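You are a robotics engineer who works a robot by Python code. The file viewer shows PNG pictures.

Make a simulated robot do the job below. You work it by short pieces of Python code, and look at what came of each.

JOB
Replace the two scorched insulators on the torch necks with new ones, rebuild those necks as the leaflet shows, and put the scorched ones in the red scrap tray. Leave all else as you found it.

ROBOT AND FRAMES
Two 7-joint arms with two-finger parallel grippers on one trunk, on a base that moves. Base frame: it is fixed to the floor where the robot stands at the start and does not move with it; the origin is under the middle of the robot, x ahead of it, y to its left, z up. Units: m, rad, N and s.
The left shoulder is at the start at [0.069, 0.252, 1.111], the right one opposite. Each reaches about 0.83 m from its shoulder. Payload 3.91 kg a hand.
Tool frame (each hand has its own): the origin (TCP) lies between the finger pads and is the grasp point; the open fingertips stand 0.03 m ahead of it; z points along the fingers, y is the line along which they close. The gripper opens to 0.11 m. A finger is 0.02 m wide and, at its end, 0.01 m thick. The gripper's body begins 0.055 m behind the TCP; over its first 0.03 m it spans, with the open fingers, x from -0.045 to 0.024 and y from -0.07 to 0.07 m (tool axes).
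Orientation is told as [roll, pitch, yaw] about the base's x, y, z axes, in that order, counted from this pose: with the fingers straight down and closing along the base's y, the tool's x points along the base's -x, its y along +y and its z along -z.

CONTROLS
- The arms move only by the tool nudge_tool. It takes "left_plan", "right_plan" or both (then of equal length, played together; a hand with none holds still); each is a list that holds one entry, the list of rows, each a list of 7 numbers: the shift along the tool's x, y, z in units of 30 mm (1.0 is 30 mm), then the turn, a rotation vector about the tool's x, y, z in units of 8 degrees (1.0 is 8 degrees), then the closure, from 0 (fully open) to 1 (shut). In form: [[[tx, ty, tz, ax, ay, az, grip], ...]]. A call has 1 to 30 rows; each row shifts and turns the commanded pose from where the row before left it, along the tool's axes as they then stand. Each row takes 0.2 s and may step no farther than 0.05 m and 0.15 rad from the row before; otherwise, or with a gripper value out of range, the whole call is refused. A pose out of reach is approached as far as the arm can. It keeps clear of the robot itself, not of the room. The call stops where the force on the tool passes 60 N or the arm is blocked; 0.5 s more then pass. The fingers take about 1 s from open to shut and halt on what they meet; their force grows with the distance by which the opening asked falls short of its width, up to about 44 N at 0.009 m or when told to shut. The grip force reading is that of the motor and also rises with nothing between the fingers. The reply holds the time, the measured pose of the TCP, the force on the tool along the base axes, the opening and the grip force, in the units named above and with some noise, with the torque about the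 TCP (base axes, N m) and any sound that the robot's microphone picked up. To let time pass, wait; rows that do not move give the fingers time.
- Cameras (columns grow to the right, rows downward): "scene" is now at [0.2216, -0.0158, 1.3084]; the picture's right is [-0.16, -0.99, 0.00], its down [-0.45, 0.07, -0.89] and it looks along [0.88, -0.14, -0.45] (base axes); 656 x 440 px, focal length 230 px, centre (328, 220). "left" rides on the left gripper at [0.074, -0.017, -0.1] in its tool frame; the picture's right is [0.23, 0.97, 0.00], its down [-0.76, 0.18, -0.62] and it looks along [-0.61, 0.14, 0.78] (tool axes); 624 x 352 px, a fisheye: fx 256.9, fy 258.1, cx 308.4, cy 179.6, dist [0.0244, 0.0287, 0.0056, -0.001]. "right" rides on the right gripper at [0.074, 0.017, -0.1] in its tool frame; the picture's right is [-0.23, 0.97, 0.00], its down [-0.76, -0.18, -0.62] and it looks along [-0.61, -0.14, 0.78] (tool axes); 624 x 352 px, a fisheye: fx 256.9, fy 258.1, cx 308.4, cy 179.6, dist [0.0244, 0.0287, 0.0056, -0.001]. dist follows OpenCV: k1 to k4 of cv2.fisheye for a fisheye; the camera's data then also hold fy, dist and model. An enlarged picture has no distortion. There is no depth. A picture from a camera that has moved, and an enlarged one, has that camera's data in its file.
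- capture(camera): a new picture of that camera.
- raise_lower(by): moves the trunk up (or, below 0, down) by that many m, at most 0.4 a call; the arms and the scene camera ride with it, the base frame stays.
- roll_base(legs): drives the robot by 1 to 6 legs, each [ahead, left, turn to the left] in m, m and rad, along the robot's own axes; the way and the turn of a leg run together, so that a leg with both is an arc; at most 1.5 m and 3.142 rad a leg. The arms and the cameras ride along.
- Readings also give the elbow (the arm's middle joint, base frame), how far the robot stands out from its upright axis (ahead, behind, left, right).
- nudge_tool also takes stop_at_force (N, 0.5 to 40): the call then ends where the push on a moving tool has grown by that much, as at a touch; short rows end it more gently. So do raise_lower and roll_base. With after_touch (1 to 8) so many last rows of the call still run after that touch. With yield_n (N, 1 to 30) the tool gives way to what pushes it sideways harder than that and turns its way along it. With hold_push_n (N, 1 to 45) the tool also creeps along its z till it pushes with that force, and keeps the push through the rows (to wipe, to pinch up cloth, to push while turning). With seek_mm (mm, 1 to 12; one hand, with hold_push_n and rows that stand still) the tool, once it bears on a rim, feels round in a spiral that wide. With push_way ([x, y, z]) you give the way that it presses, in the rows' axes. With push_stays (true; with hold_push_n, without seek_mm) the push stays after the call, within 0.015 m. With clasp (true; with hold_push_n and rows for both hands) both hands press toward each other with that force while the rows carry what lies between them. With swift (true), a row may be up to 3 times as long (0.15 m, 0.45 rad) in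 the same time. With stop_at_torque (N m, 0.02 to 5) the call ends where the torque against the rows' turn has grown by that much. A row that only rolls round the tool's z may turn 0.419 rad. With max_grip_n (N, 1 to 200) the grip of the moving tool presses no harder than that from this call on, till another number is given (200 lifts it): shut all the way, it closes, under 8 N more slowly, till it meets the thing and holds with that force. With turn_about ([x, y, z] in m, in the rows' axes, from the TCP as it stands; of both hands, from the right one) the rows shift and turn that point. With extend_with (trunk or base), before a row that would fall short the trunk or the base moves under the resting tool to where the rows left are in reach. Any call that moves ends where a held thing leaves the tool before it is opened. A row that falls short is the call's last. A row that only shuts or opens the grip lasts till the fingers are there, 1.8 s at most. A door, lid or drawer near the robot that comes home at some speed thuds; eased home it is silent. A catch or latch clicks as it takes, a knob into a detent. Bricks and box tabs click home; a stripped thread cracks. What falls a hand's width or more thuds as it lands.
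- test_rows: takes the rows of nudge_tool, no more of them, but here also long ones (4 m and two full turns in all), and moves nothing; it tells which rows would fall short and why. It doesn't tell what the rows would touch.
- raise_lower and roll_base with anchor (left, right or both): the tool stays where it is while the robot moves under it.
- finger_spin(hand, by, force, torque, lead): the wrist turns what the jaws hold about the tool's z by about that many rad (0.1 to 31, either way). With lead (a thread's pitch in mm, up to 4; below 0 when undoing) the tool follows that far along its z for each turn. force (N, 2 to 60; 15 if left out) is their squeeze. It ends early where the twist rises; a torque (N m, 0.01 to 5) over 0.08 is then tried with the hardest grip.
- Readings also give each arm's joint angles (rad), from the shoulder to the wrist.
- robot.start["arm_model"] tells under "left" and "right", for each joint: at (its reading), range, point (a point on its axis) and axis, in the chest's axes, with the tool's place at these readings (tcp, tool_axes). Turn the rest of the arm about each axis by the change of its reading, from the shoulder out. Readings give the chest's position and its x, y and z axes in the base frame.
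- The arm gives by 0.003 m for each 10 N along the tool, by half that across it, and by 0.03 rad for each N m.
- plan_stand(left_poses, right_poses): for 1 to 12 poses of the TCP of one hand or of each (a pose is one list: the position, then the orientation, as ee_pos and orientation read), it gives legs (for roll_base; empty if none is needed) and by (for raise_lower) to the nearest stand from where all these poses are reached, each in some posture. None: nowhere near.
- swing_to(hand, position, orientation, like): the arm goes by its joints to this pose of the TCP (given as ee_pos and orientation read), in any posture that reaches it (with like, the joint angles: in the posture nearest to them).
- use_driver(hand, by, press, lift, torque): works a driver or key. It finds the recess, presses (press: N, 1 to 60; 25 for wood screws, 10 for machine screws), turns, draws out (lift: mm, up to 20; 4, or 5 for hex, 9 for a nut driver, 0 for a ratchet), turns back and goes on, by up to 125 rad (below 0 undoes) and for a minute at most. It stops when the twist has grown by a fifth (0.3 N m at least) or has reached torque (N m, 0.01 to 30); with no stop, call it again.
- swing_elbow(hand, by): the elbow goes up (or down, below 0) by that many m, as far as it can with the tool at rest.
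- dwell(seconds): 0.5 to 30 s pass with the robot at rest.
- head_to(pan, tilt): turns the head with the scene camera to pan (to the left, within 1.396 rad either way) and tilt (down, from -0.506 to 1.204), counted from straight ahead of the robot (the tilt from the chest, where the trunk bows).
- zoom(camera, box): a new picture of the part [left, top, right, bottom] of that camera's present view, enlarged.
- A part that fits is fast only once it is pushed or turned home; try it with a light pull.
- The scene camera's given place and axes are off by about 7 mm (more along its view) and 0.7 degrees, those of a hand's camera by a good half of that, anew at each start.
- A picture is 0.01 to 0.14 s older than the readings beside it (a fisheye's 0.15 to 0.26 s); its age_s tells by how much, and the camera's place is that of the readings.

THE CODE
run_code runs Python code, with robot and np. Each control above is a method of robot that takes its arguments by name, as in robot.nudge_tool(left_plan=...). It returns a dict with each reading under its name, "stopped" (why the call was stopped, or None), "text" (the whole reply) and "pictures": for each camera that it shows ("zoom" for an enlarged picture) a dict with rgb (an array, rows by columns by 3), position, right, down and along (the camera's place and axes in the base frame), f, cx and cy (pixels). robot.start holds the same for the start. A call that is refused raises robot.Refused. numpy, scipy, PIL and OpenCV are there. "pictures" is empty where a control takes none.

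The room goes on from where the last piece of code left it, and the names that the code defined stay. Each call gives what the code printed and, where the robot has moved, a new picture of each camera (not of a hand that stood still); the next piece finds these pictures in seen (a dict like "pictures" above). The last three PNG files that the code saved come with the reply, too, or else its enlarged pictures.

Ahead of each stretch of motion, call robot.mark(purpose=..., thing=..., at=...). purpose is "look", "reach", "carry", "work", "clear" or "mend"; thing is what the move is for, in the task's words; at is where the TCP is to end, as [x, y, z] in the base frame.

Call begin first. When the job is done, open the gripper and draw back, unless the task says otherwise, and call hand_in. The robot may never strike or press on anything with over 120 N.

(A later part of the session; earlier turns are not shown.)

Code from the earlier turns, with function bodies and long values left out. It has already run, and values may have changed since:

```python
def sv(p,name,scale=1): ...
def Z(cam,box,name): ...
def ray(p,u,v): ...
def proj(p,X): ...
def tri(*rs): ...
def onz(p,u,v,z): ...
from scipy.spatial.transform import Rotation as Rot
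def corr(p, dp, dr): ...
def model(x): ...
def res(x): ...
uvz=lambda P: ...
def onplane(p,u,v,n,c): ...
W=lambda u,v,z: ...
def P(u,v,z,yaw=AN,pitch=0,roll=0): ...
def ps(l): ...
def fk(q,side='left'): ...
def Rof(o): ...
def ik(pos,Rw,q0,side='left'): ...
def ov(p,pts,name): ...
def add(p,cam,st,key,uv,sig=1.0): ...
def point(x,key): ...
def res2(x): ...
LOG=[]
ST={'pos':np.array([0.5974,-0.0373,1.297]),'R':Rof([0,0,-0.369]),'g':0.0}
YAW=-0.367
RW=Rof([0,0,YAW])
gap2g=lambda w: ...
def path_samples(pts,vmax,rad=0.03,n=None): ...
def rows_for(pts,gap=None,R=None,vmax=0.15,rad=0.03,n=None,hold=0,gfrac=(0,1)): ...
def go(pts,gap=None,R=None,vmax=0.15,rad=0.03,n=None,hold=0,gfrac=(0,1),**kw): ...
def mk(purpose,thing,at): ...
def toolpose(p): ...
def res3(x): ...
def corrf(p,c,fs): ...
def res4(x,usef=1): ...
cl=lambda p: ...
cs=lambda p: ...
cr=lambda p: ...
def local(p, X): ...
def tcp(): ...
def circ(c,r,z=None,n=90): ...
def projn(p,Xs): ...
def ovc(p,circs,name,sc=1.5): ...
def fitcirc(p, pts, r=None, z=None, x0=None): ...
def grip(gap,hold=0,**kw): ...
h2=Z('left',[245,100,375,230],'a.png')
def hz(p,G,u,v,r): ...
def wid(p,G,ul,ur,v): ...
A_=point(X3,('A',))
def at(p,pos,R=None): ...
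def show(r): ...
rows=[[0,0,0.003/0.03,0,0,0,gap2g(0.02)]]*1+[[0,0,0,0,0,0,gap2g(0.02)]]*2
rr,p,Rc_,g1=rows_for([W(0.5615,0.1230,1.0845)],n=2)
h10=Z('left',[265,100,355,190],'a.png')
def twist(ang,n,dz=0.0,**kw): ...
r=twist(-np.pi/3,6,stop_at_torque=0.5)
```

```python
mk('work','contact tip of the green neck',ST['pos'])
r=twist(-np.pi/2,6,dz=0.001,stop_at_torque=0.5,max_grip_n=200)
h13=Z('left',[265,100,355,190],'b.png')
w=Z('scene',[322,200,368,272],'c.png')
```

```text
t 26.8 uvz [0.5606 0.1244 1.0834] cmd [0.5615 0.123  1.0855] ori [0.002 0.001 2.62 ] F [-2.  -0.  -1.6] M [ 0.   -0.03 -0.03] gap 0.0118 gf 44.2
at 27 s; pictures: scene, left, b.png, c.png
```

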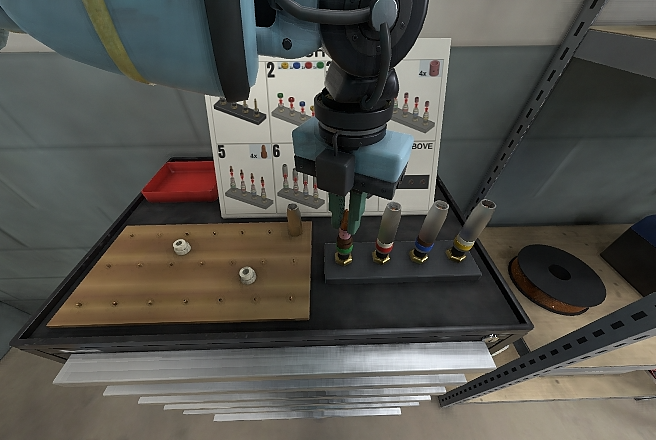

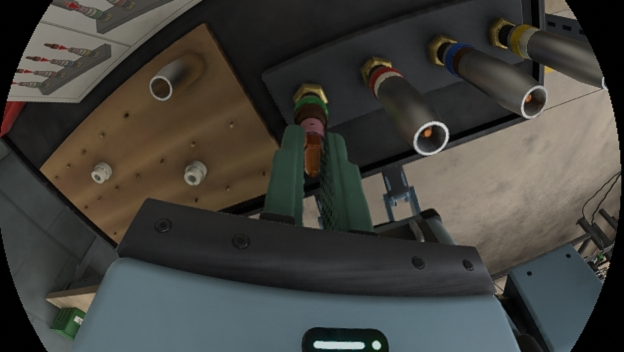

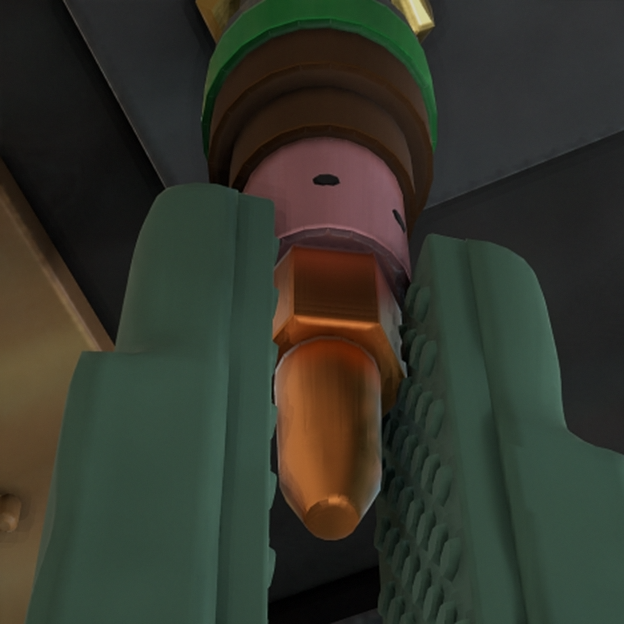

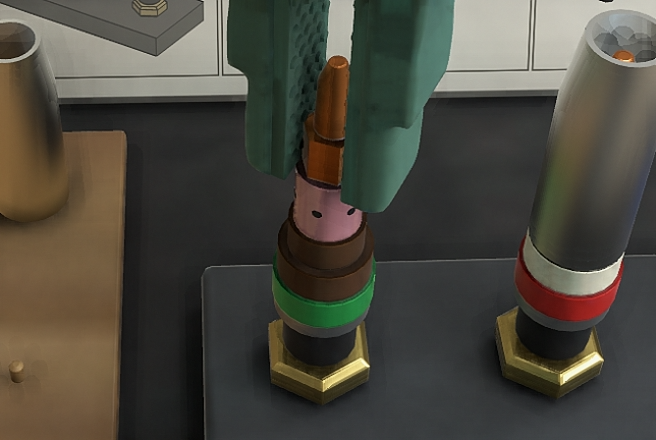

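```python
mk('work','contact tip of the green neck',ST['pos']+[0,0,0.005])
r=robot.finger_spin(hand='left',by=-31,force=15,lead=-1.0);LOG.append(r);show(r);print(r['left_joint angles'])
h14=Z('left',[265,100,355,190],'b.png')
w=Z('scene',[322,200,368,272],'c.png')
```

```text
t 93.2 uvz [0.5616 0.124  1.0884] cmd [0.5615 0.123  1.0855] ori [ 0.003 -0.013 -1.73 ] F [ 0.3 -0.3 -0.1] M [ 0.01 -0.01  0.  ] gap 0.0216 gf 0.0
    ['fingers rolled: -17.628', 'strokes: 7']
[2.498, 0.164, -1.553, 1.648, -1.147, 1.609, 2.913]
at 93 s; pictures: scene, left, b.png, c.png
```

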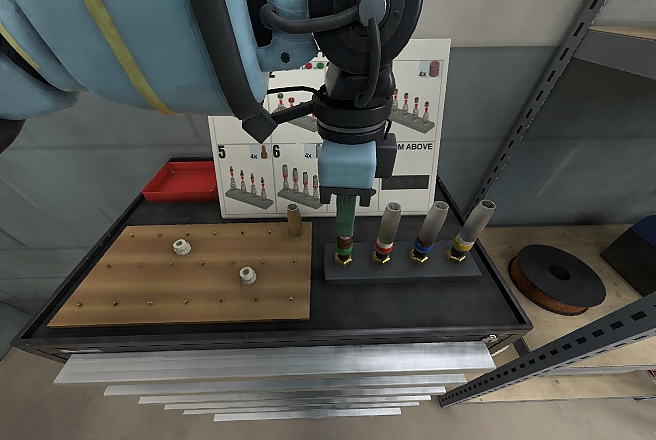

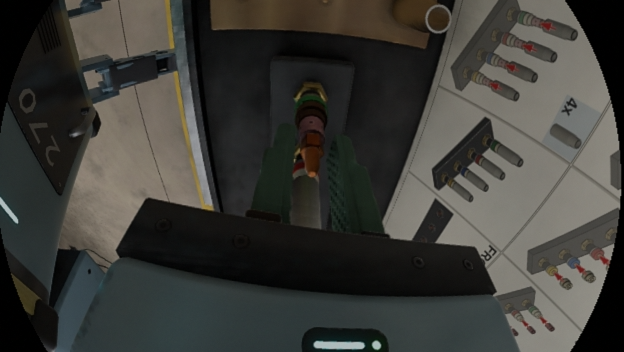

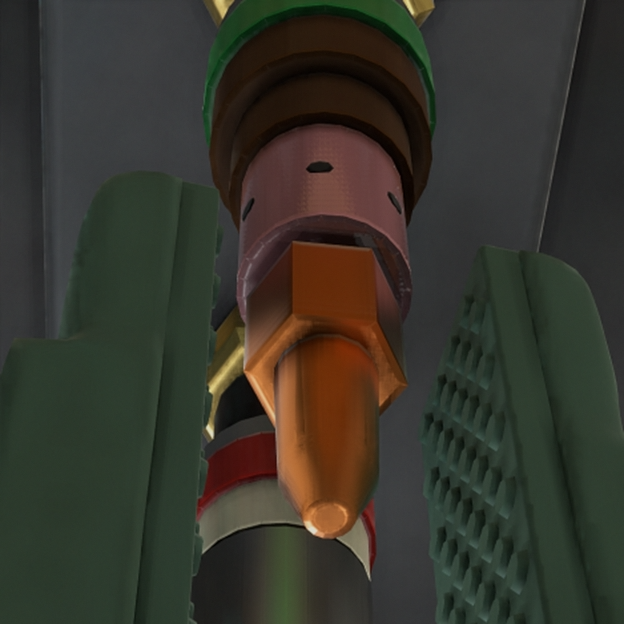

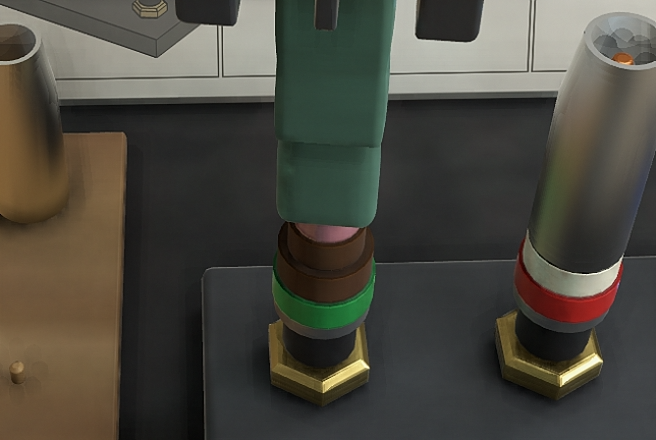

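```python
import time;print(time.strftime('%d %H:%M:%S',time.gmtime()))
mk('work','contact tip of the green neck',W(0.5615,0.123,1.092))
r=robot.finger_spin(hand='left',by=-31,force=15,lead=-1.0);LOG.append(r);show(r);print(r['left_joint angles'])
h15=Z('left',[265,100,355,190],'b.png')
w=Z('scene',[322,200,368,272],'c.png')
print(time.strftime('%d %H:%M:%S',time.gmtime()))
```

```text
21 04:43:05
t 132.5 uvz [0.5615 0.1239 1.0944] cmd [0.5615 0.123  1.0855] ori [ 0.011 -0.012 -1.729] F [-0.8 -0.3 -0.4] M [ 0.03  0.01 -0.02] gap 0.0124 gf 14.6
    ['fingers rolled: -9.425', 'strokes: 4', 'stopped: it has come off its thread and is still held']
[2.473, 0.164, -1.515, 1.644, -1.173, 1.644, 2.927]
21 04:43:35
at 133 s; pictures: scene, left, b.png, c.png
```

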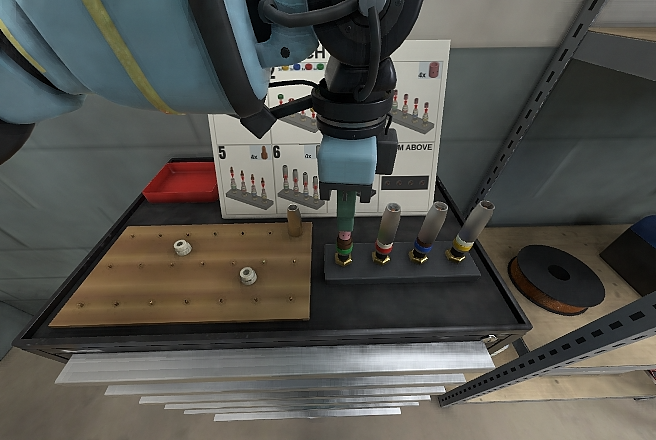

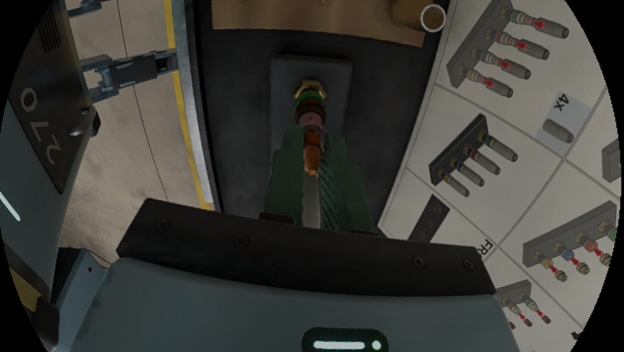

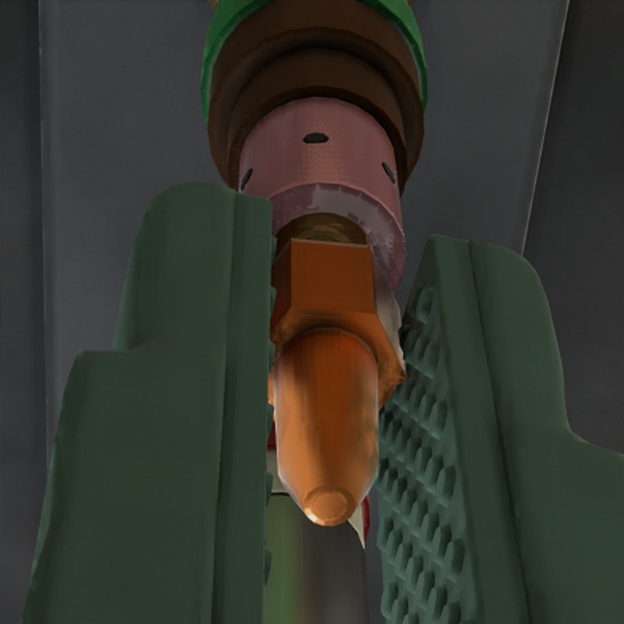

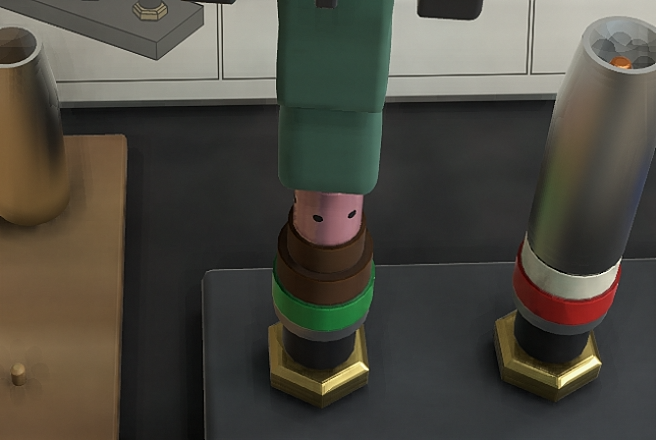

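```python
def rows_for(pts,gap=None,R=None,vmax=0.15,rad=0.03,n=None,hold=0,gfrac=(0,1),spin=0.0,rfrac=(0,1)):
    S,f=path_samples([ST['pos']]+list(pts),vmax,rad,n)
    Rs=ST['R'];Rz=lambda a:Rot.from_euler('z',a).as_matrix()
    R1=Rz(spin)@Rs if R is None else R
    rv=Rot.from_matrix((Rz(spin)@Rs).T@R1).as_rotvec()
    g0=ST['g'];g1=g0 if gap is None else gap2g(gap)
    rows=[];p=ST['pos'];Rc_=Rs;N=len(S)
    for i,(X,ff) in enumerate(zip(S,f)):
        tt=np.clip(((i+1)/N-rfrac[0])/(rfrac[1]-rfrac[0]),0,1);fr=0.5*tt+0.5*(3*tt*tt-2*tt**3)
        Rn=Rz(spin*fr)@Rs@Rot.from_rotvec(rv*fr).as_matrix()
        dr=Rot.from_matrix(Rc_.T@Rn).as_rotvec();gg=g0+(g1-g0)*np.clip((ff-gfrac[0])/(gfrac[1]-gfrac[0]),0,1)
        rows.append([float(v) for v in np.r_[Rc_.T@(X-p)/0.03,dr/np.radians(8),gg]])
        Rc_=Rn;p=X
    rows+=[[0,0,0,0,0,0,g1]]*hold
    return rows,p,Rc_,g1
def go(pts,gap=None,R=None,vmax=0.15,rad=0.03,n=None,hold=0,gfrac=(0,1),spin=0.0,rfrac=(0,1),**kw):
    rows,p,Rc_,g1=rows_for(pts,gap,R,vmax,rad,n,hold,gfrac,spin,rfrac)
    r=robot.nudge_tool(left_plan=[rows],**kw);LOG.append(r)
    p0=ST['pos'];ST.update(pos=p,R=Rc_,g=g1)
    if r['stopped']:
        d=p-p0;m=np.array(r['left_ee_pos']);ST['pos']=p0+d*np.clip((m[2]-p0[2])/d[2],0,1) if len(pts)==1 and abs(d[2])>1e-3 else m
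    show(r)
    return r
def sync(r):
    ST['pos']=np.array(r['left_ee_pos']);ST['R']=Rof(r['left_orientation'])
sync(LOG[-1]);ST['g']=1.0
spin=-(2*np.pi-1.729)
PT=W(0.600,0.250,0)
pts=[ST['pos']+[0,0,0.04],PT+[0,0,1.134],PT+[0,0,1.012]]
rows,_,_,_=rows_for(pts,R=RW,spin=spin,rfrac=(0.1,0.75),n=24,rad=[0.02,0.05]);print(np.abs(np.array(rows)).max(0))
tr=robot.test_rows(left_plan=[rows]);print(tr['text'],tr.keys())
```

```text
[0.4651 0.5279 0.5076 0.0266 0.0137 2.609  1.    ]
every row is in reach dict_keys(['stopped', 'text', 'every row is in reach', 'pictures'])
at 133 s; pictures: scene
```

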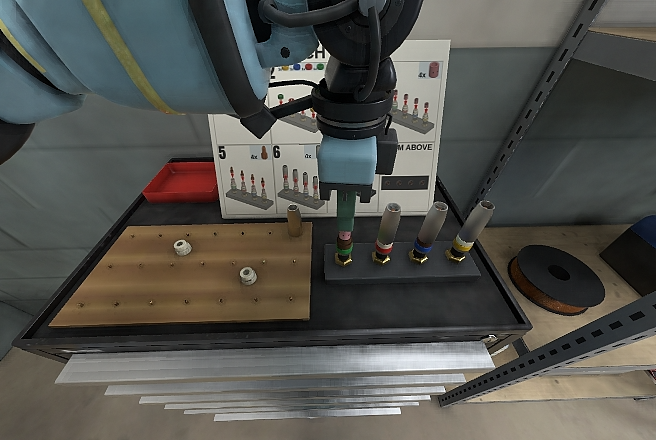

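```python
mk('carry','contact tip of the green neck',PT+[0,0,1.0])
pts=[ST['pos']+[0,0,0.035],PT+[0,0,1.129],PT+[0,0,1.085]]
r=go(pts,R=RW,spin=spin,rfrac=(0.1,1.0),n=18,rad=[0.02,0.04],swift=True)
if np.linalg.norm(np.array(r['left_ee_pos'])-ST['pos'])<0.008:
    r=go([PT+[0,0,1.010]],vmax=0.12,hold=1)
print(r['left_joint angles'])
h16=Z('left',[265,100,355,190],'a.png')
w=Z('scene',[225,215,305,275],'b.png')
```

```text
t 136.6 uvz [0.5999 0.2516 1.0857] cmd [0.6   0.25  1.085] ori [ 0.003  0.001 -0.001] F [0.5 0.5 0.4] M [-0.04 -0.    0.  ] gap 0.0122 gf 41.1
t 137.9 uvz [0.602  0.2501 1.0098] cmd [0.6  0.25 1.01] ori [0.002 0.    0.002] F [-0.3  0.4 -0.1] M [-0.01  0.03  0.02] gap 0.0122 gf 41.4
[2.257, 0.517, -1.539, 1.862, -1.381, 1.644, -1.784]
at 138 s; pictures: scene, left, a.png, b.png
```

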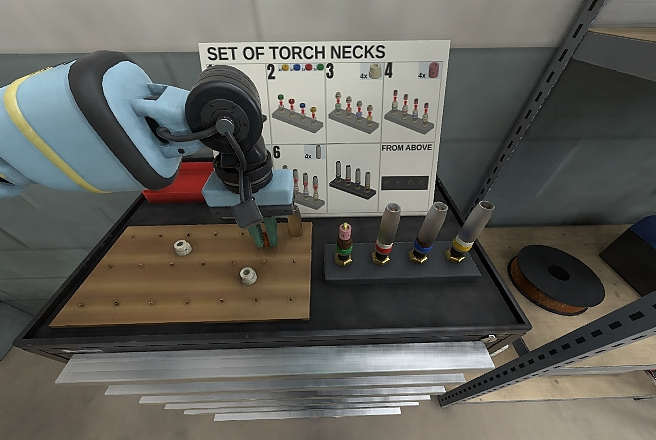

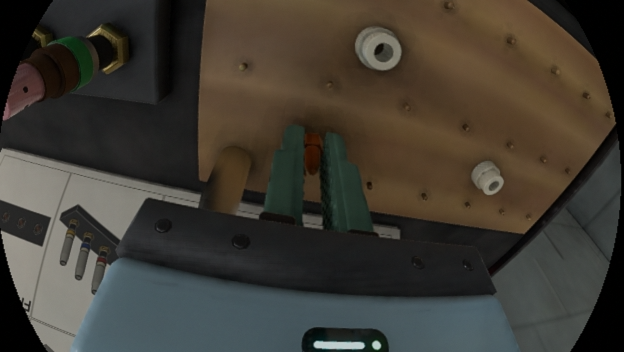

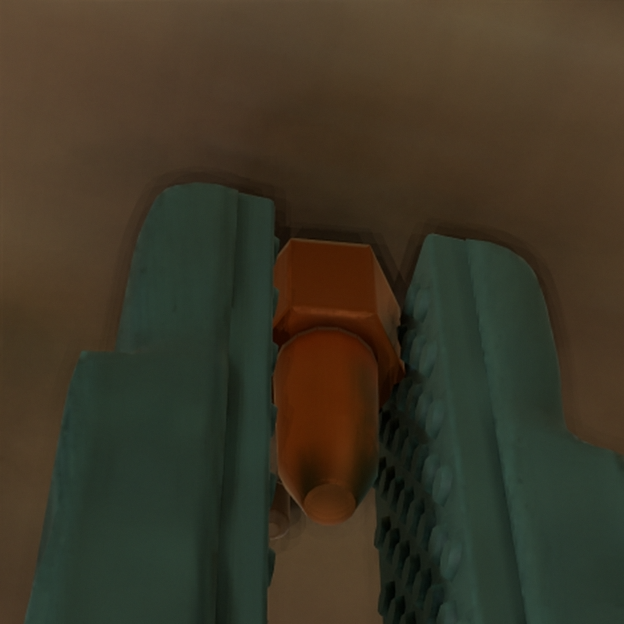

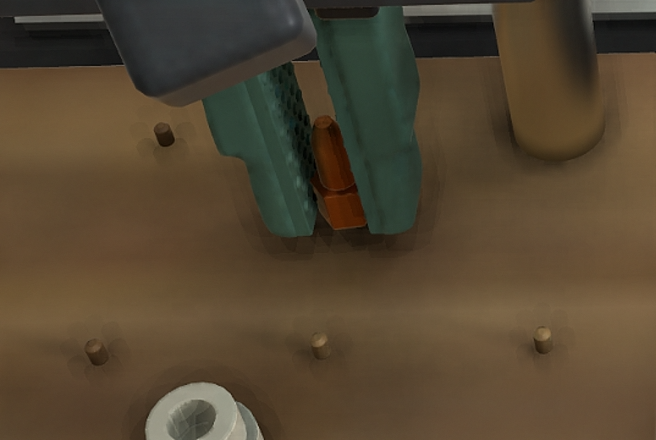

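```python
mk('carry','contact tip of the green neck',PT+[0,0,1.0])
r=go([PT+[0,0,0.994]],n=6,stop_at_force=2.5,max_grip_n=20);print(r['left_elbow'])
h17=Z('left',[265,100,355,190],'a.png')
w4=Z('scene',[322,200,368,272],'b.png')
k3=Z('left',[310,0,430,120],'c.png')
```

```text
t 139.5 uvz [0.5998 0.251  1.0008] cmd [0.6    0.25   1.0008] ori [0.002 0.    0.002] F [0.  0.8 0.2] M [-0.01  0.01  0.03] gap 0.012 gf 23.2
    ["stopped in row 5 (left hand): the force on the tool changed by as much as was asked; the commanded pose now lies on the row's line, as far along as the tool got"]
[0.6684, 0.3249, 1.1654]
at 139 s; pictures: scene, left, a.png, b.png, c.png
```

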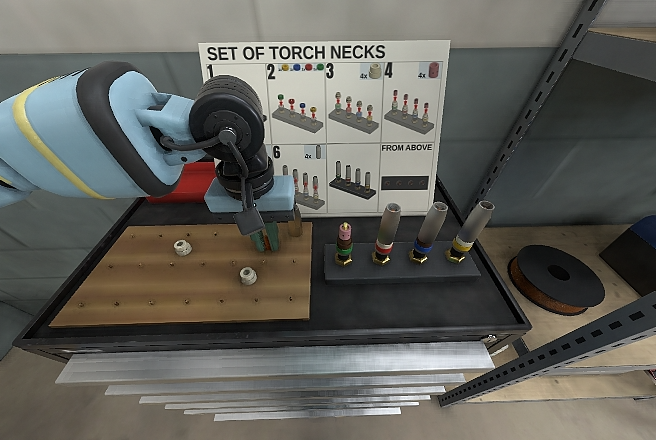

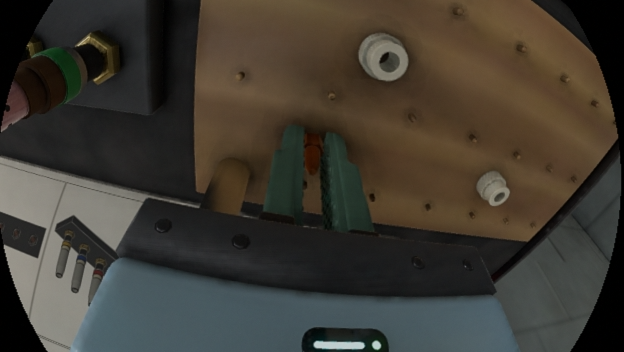

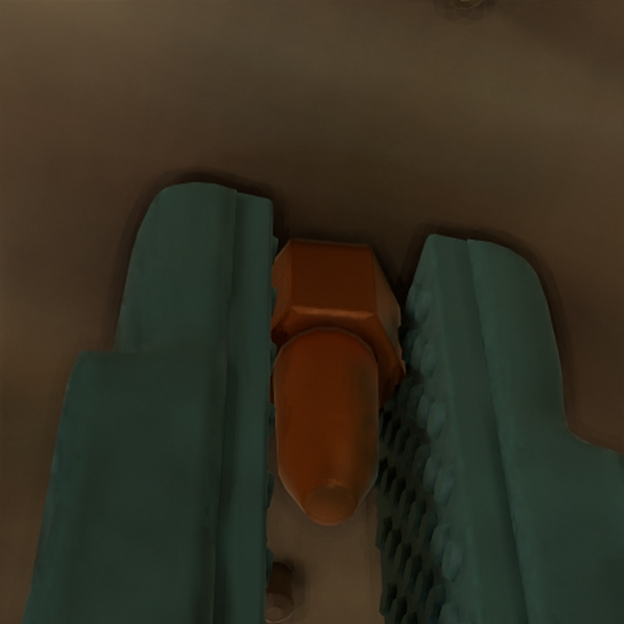

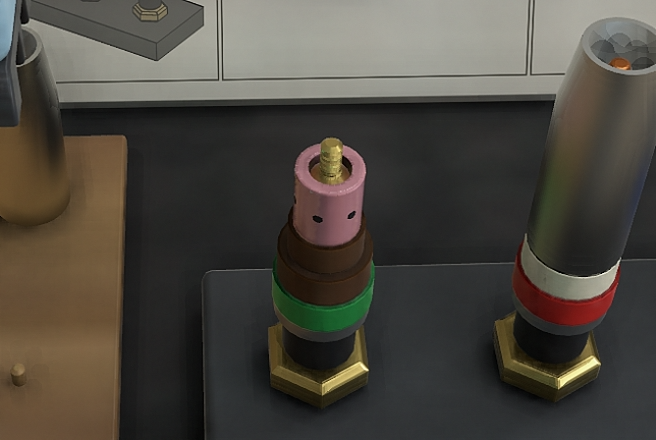

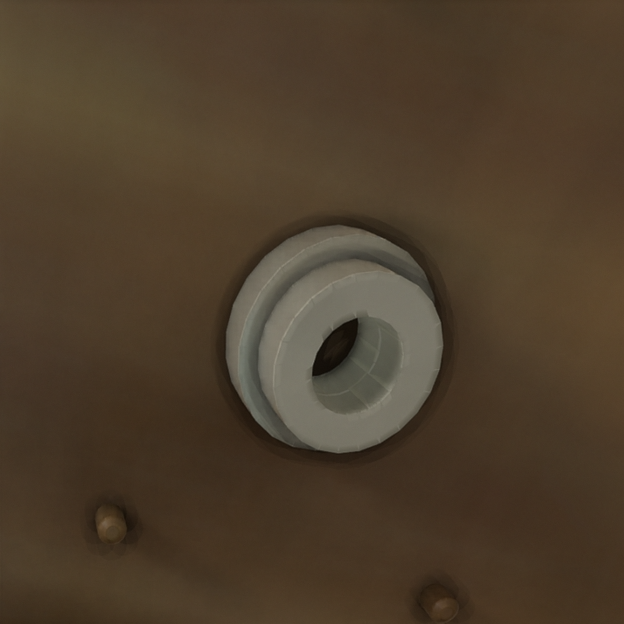

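```python
I3=np.eye(3)
def tl(p): return at(p,np.zeros(3),I3)   # camera in the tool frame
print('held nozzle top',onz(tl(h2),327,483,-0.0186),'held tip top',onz(tl(h17),330,501,0.0035))
TP=dict(cmd=ST['pos'].copy())
mk('clear','contact tip of the green neck',PT+[0,0,1.05])
r=grip(0.024)
h18=Z('left',[265,100,355,190],'c.png')
mk('reach','diffuser of the green neck',W(0.5612,0.1228,1.067))
r=go([PT+[0,0,1.112],W(0.5612,0.1228,1.112),W(0.5612,0.1228,1.067)],rad=[0.05,0.025],gap=0.028,gfrac=(0.4,0.8),vmax=0.16,hold=1)
h19=Z('left',[265,100,355,190],'a.png')
w=Z('scene',[245,190,385,280],'b.png')
```

```text
held nozzle top [-0.0017  0.0004 -0.0186] held tip top [-0.0017  0.0004  0.0035]
t 140.0 uvz [0.5998 0.251  1.0008] cmd [0.6    0.25   1.0008] ori [0.002 0.    0.002] F [-0.2  1.2 -0.1] M [-0.01 -0.   -0.02] gap 0.0243 gf 0.0
t 143.1 uvz [0.5619 0.1236 1.0657] cmd [0.5612 0.1228 1.067 ] ori [-0.001  0.001  0.001] F [-0.4  0.3 -0.2] M [-0.01  0.03 -0.02] gap 0.0284 gf 0.0
at 143 s; pictures: scene, left, c.png, a.png, b.png
```

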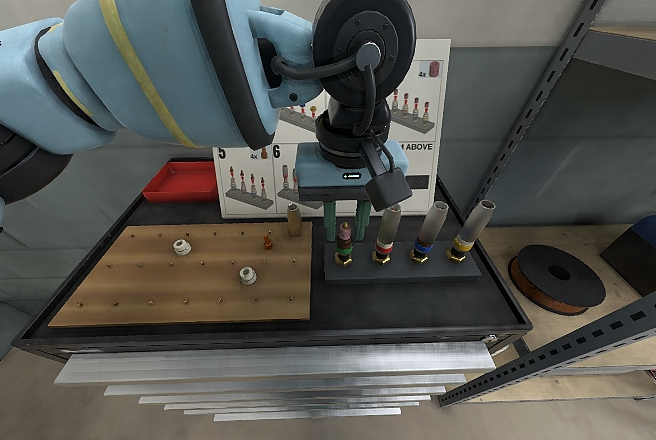

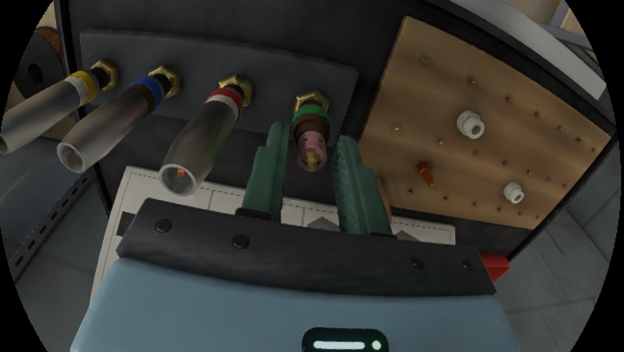

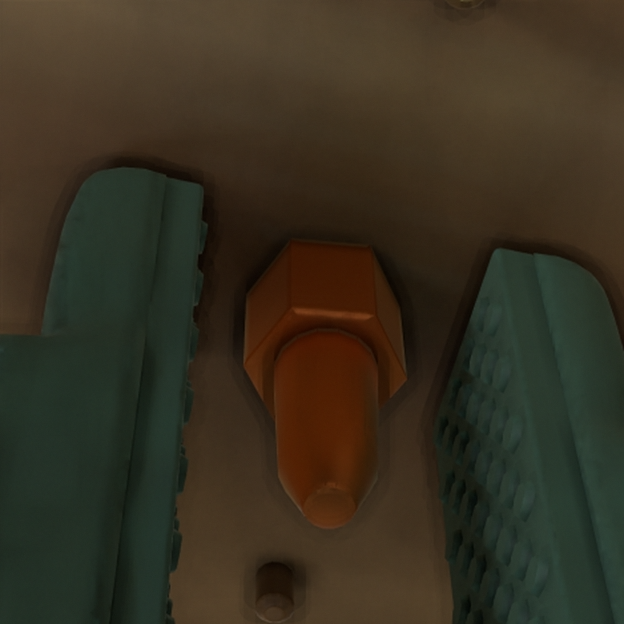

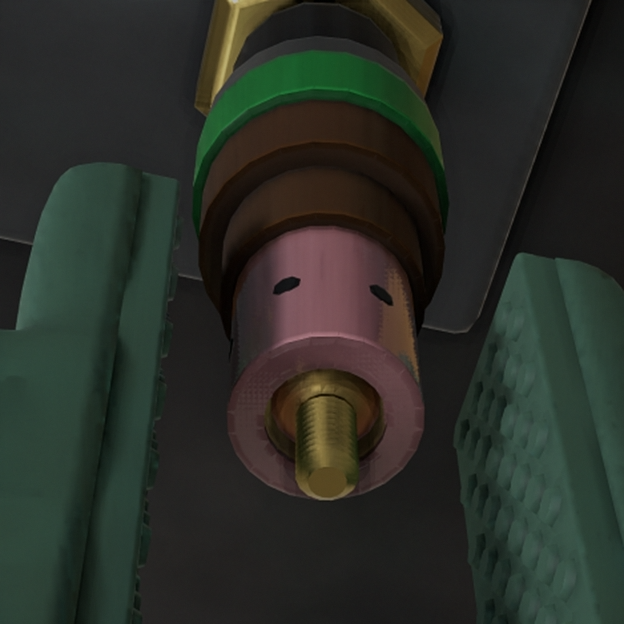

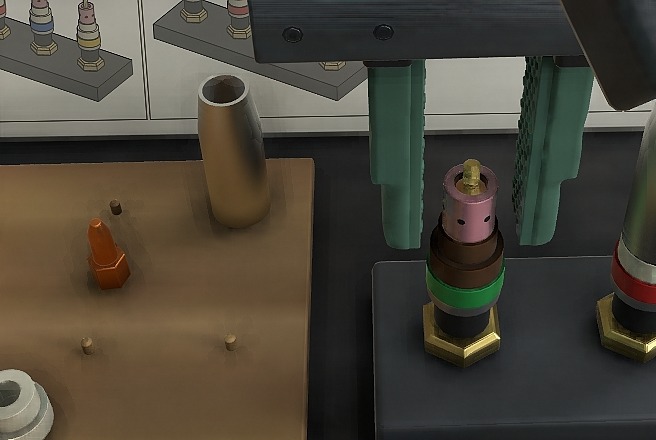

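```python
c,rr,e=fitcirc(tl(h19),[(228,418),(424,418),(327,335),(285,490),(370,488)],r=0.008,x0=[0,0,0.015]);print('diffuser top in tool',c,e)
for z in (0.014,0.015,0.016): print(fitcirc(tl(h19),[(228,418),(424,418),(327,335),(285,490),(370,488)],z=z,x0=[0,0,0]))
print('bore',fitcirc(tl(h19),[(264,418),(388,418),(326,368)],z=c[2],x0=[0,0,0]))
if abs(c[1]-0.0004)<0.001:
    mk('reach','diffuser of the green neck',ST['pos'])
    r=grip(0.0,max_grip_n=15)
    GD=dict(cmd=ST['pos'].copy())
    h20=Z('left',[265,100,355,190],'a.png')
    mk('work','diffuser of the green neck',ST['pos']+[0,0,0.036])
    r=go([ST['pos']+[0,0,0.010]],n=3,stop_at_force=8)
    h21=Z('left',[265,100,355,190],'b.png')
```

```text
diffuser top in tool [-0.0004 -0.      0.0129] 1.4268932407052182e-05
(array([-0.0011,  0.0002,  0.014 ]), np.float64(0.00807503303304089), np.float64(1.442049864045121e-05))
(array([-0.0018,  0.0003,  0.015 ]), np.float64(0.008143807272314367), np.float64(1.4543318224513255e-05))
(array([-0.0025,  0.0005,  0.016 ]), np.float64(0.008212581513630003), np.float64(1.4666131874199045e-05))
bore (array([-0.0006, -0.    ,  0.0129]), np.float64(0.005075926082687673), np.float64(4.999169481156862e-13))
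t 144.7 uvz [0.5619 0.1235 1.0657] cmd [0.5612 0.1228 1.067 ] ori [-0.001  0.001  0.001] F [0.5 1.4 0.4] M [0.   0.   0.02] gap 0.0168 gf 13.2
t 145.8 uvz [0.5606 0.1239 1.077 ] cmd [0.5612 0.1228 1.077 ] ori [-0.001  0.001  0.001] F [-0.  -0.2 -1.3] M [ 0.04 -0.03  0.01] gap 0.0144 gf 12.3
at 146 s; pictures: scene, left, a.png, b.png
```

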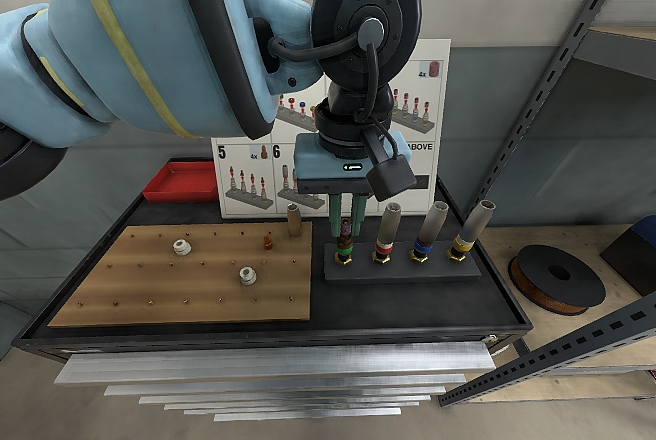

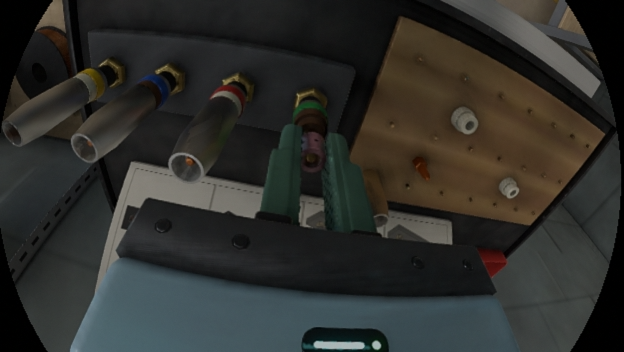

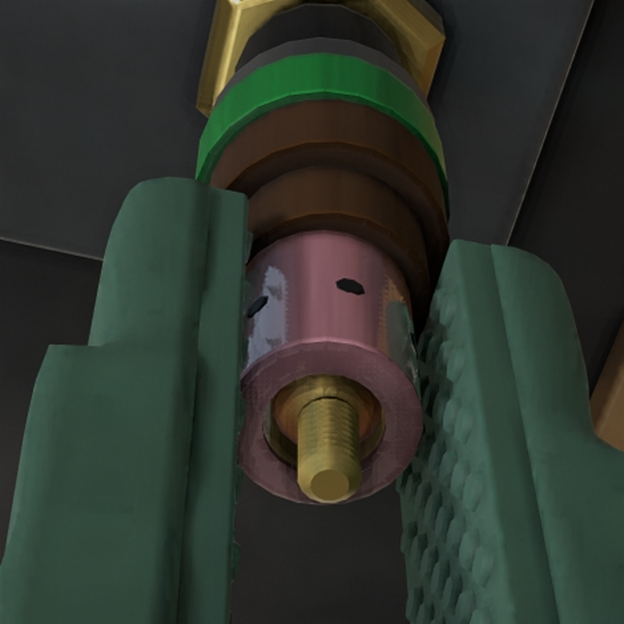

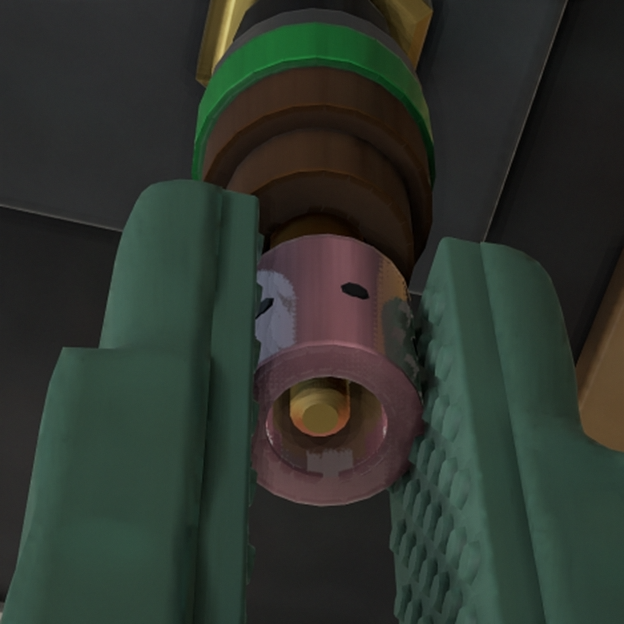

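```python
RT=Rof([0.001,0.0,YAW+0.001])
q=at(k3,TP['cmd'])
print('p11',uvz(onz(q,113,527,0.9715)),'p12',uvz(onz(q,445,608,0.9715)))
cA,rA,e=fitcirc(q,[(273,375),(442,340),(365,271),(340,452),(300,305),(412,415)],z=0.9832,x0=A_);print('A',uvz(cA),rA,e)
print('p21',uvz(onz(at(h18,TP['cmd']),274,607,0.9715)))
PD=W(0.5652,0.2545,0)
mk('carry','diffuser of the green neck',PD+[0,0,1.0])
r=go([W(0.5612,0.1228,1.125),PD+[0,0,1.125],PD+[0,0,1.014]],rad=[0.018,0.06],vmax=0.15,hold=1)
h22=Z('left',[265,100,355,190],'a.png')
w=Z('scene',[225,225,305,290],'b.png')
w5=Z('scene',[322,200,368,272],'c.png')
```

```text
p11 [0.5684 0.2536 0.9715] p12 [0.5687 0.3044 0.9715]
A [0.5401 0.2731 0.9832] 0.00948701723648136 0.00016887491453164948
p21 [0.6349 0.2533 0.9715]
t 148.9 uvz [0.5646 0.2535 1.0155] cmd [0.5652 0.2545 1.014 ] ori [-0.001  0.001  0.001] F [-0.1 -0.6  0.1] M [0.01 0.   0.03] gap 0.0144 gf 12.4
at 149 s; pictures: scene, left, a.png, b.png, c.png
```

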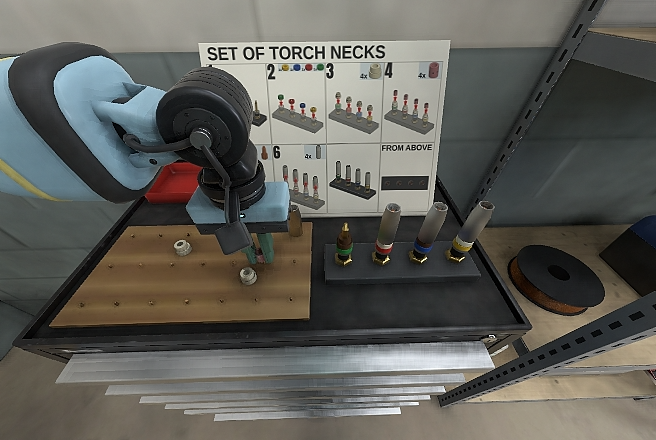

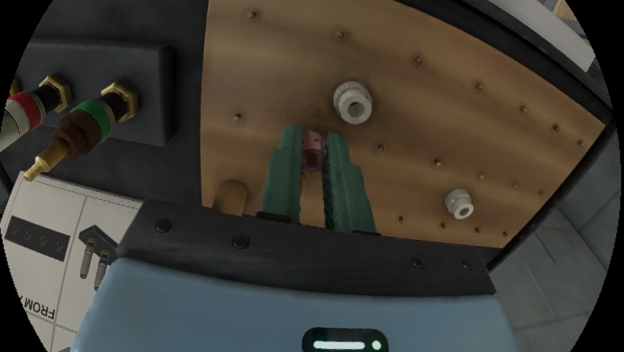

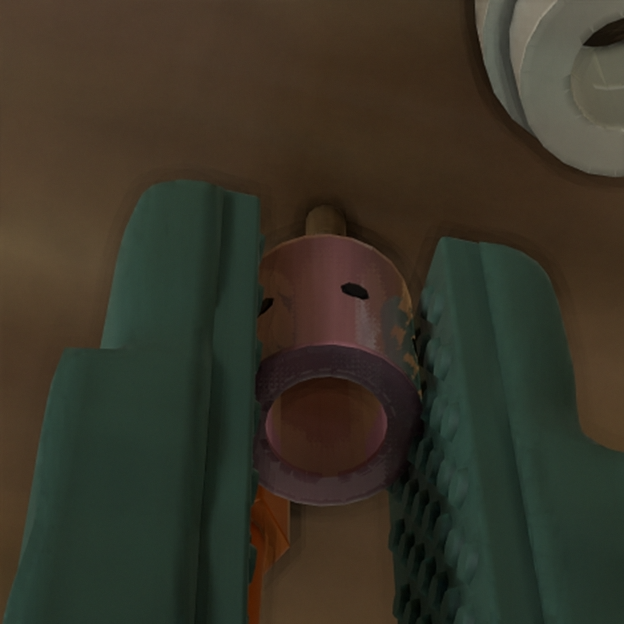

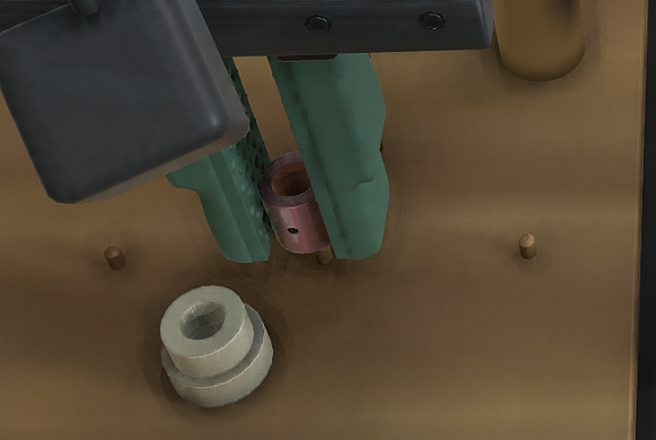

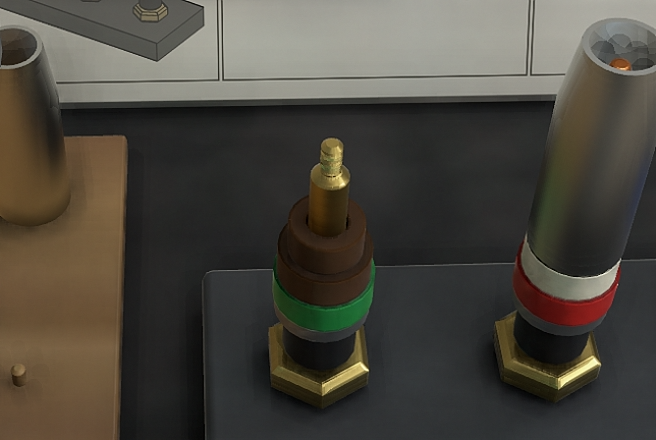

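```python
pg=onz(tl(h22),326,224,0.0485);print('peg in tool',pg)
cd,_,e=fitcirc(tl(h22),[(330,341),(424,425),(328,505),(270,489),(400,372)],z=0.0145,x0=[0,0,0]);print('diffuser in tool',cd,_,e)
dl=ST['R']@np.r_[(pg-cd)[:2],0];print(uvz(dl))
r=go([PD+np.clip(dl,-0.002,0.002)+[0,0,0.993]],n=6,stop_at_force=2.5)
h23=Z('left',[265,100,355,190],'a.png')
k4=Z('left',[300,50,420,170],'b.png')
```

```text
peg in tool [-0.0014  0.0007  0.0485]
diffuser in tool [-0.0022  0.0004  0.0145] 0.00814160798192036 0.00014326618211852986
[-0.0008  0.0004 -0.    ]
t 150.6 uvz [0.5652 0.2556 0.9989] cmd [0.5646 0.2548 0.9989] ori [-0.001  0.001  0.001] F [-0.2 -0.6 -0.1] M [ 0.03 -0.01  0.01] gap 0.0144 gf 11.9
    ["stopped in row 6 (left hand): the force on the tool changed by as much as was asked; the commanded pose now lies on the row's line, as far along as the tool got"]
at 151 s; pictures: scene, left, a.png, b.png
```

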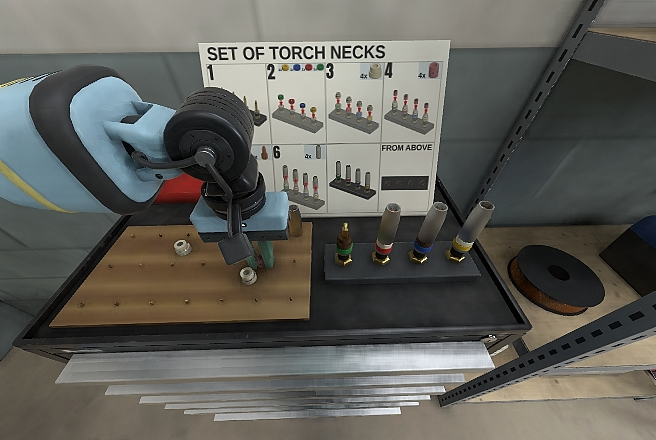

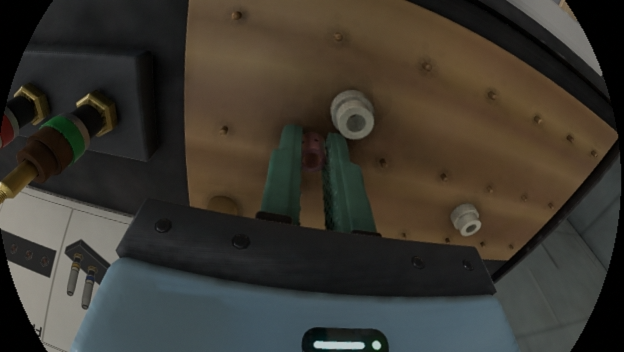

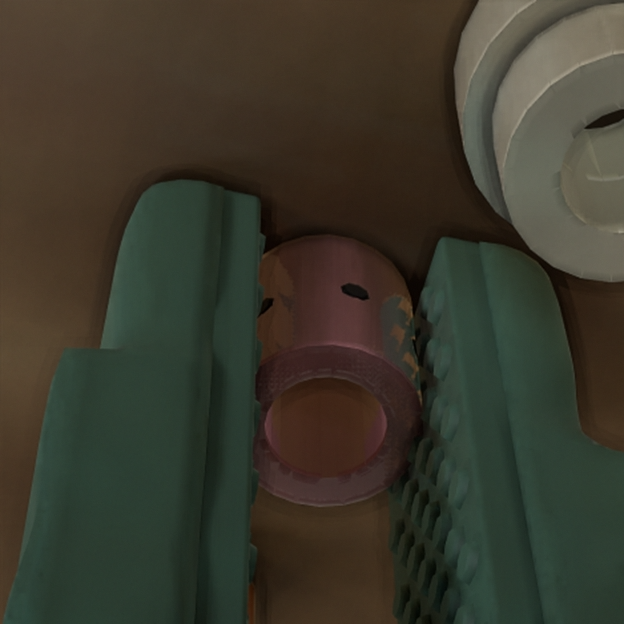

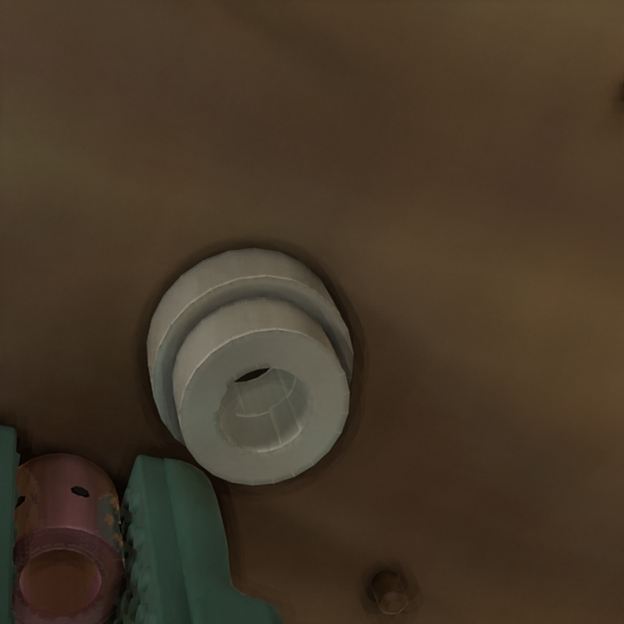

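```python
DP=dict(cmd=ST['pos'].copy())
mk('clear','diffuser of the green neck',ST['pos']+[0,0,0.05])
r=grip(0.027)
h24=Z('left',[265,100,355,190],'c.png')
mk('reach','scorched insulator of the green neck',W(0.5622,0.1228,1.049))
p=ST['pos'].copy();p[2]=1.112
r=go([p,W(0.5622,0.1228,1.112),W(0.5622,0.1228,1.049)],rad=[0.05,0.025],gap=0.035,gfrac=(0.3,0.7),vmax=0.16,hold=1)
h25=Z('left',[265,100,355,190],'a.png')
w=Z('scene',[245,190,385,280],'b.png')
```

```text
t 151.2 uvz [0.5651 0.2555 0.9988] cmd [0.5646 0.2548 0.9989] ori [-0.001  0.001  0.001] F [-0.5 -0.2  0. ] M [ 0.01 -0.01  0.02] gap 0.0274 gf 0.1
t 154.5 uvz [0.5642 0.1229 1.0468] cmd [0.5622 0.1228 1.049 ] ori [-0.001  0.001  0.001] F [-0.7  0.3  0.5] M [-0.02  0.02  0.  ] gap 0.0354 gf 0.0
at 155 s; pictures: scene, left, c.png, a.png, b.png
```

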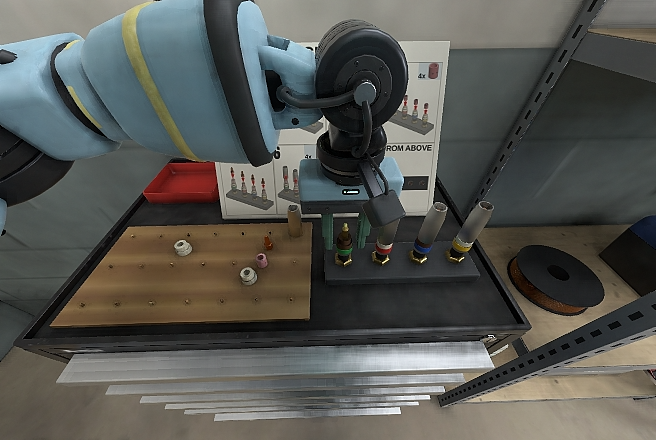

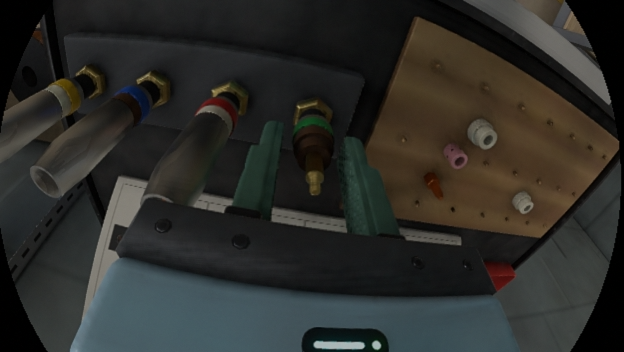

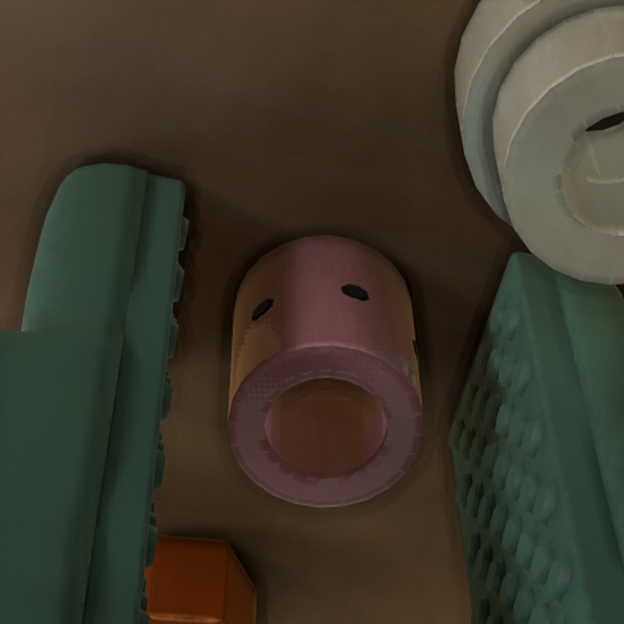

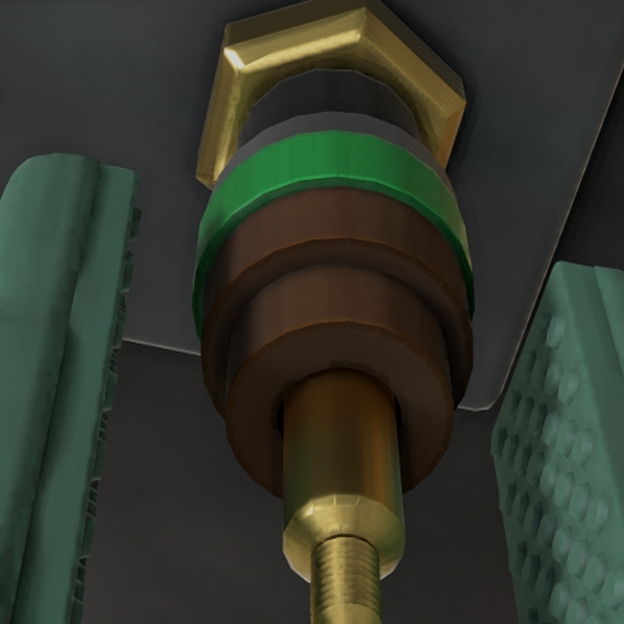

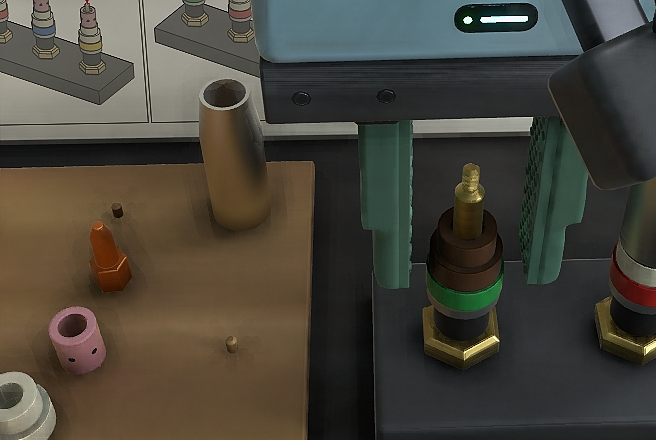

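```python
for z in (0.014,0.0155,0.017):
    print(fitcirc(tl(h25),[(226,420),(454,410),(340,321),(270,490),(420,477)],z=z,x0=[0,0,0]))
for z in (0.022,0.0235,0.025):
    print(fitcirc(tl(h25),[(201,350),(473,340),(336,238),(240,276),(430,270)],z=z,x0=[0,0,0]))
# same flange circle in the earlier picture at the diffuser, and the new insulator for size
for z in (0.040,0.0415,0.043):
    print('h19',fitcirc(tl(h19),[(198,245),(443,245),(321,141),(232,180),(410,178)],z=z,x0=[0,0,0]))
print('A top',fitcirc(tl(k4),[(183,412),(349,400),(268,329),(255,485)],z=0.9989-0.9832,x0=[0.02,0.02,0]))
print('A flange',fitcirc(tl(k4),[(147,365),(353,365),(255,276),(180,305)],z=0.9989-0.9747,x0=[0.02,0.02,0]))
```

```text
(array([-0.0008,  0.0012,  0.014 ]), np.float64(0.00933246309110023), np.float64(0.00013946342354717242))
(array([-0.0018,  0.0015,  0.0155]), np.float64(0.009451688553827052), np.float64(0.00014124405268220626))
(array([-0.0028,  0.0018,  0.017 ]), np.float64(0.00957091405596705), np.float64(0.00014302471609933462))
(array([-0.0003,  0.0011,  0.022 ]), np.float64(0.011706763539228551), np.float64(9.893530585798789e-05))
(array([-0.0013,  0.0013,  0.0235]), np.float64(0.011846780618982776), np.float64(0.00010011799774764171))
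(array([-0.0022,  0.0016,  0.025 ]), np.float64(0.011986794986611772), np.float64(0.00010129865462418612))
h19 (array([-0.0005, -0.0001,  0.04  ]), np.float64(0.011493077446280017), np.float64(0.00017823560226961147))
h19 (array([-0.0013,  0.0001,  0.0415]), np.float64(0.011613284165649206), np.float64(0.00018009769631854855))
h19 (array([-0.0021,  0.0003,  0.043 ]), np.float64(0.011733495743502294), np.float64(0.00018196421041768648))
A top (array([0.025 , 0.0174, 0.0157]), np.float64(0.009395724818630814), np.float64(0.00014492178148489687))
A flange (array([0.0248, 0.0167, 0.0242]), np.float64(0.012203131455262787), np.float64(0.00015258901538004604))
at 155 s; pictures: none, as the robot has not moved
```

```python
T=W(0.5620,0.1234,1.051)
mk('reach','scorched insulator of the green neck',T)
r=go([T],gap=0.029,n=2,max_grip_n=15)
r=grip(0.0)
GI=dict(cmd=ST['pos'].copy())
h26=Z('left',[265,100,355,190],'a.png')
mk('work','scorched insulator of the green neck',T+[0,0,0.055])
r=go([T+[0,0,0.010]],n=3,stop_at_force=8)
h27=Z('left',[265,100,355,190],'b.png')
w=Z('scene',[322,200,368,272],'c.png')
```

```text
t 155.3 uvz [0.5626 0.123  1.0495] cmd [0.562  0.1234 1.051 ] ori [-0.001  0.001  0.001] F [ 0.4 -0.5  0.4] M [ 0.01  0.   -0.01] gap 0.0294 gf 0.0
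t 156.2 uvz [0.5623 0.1225 1.0497] cmd [0.562  0.1234 1.051 ] ori [-0.002  0.002  0.001] F [-0.3 -0.3  0. ] M [-0.04  0.02 -0.01] gap 0.021 gf 11.6
t 157.2 uvz [0.5621 0.1247 1.0611] cmd [0.562  0.1234 1.061 ] ori [-0.002  0.002  0.001] F [ 0.5 -0.   1.1] M [-0.01 -0.    0.01] gap 0.0209 gf 11.9
at 157 s; pictures: scene, left, a.png, b.png, c.png
```

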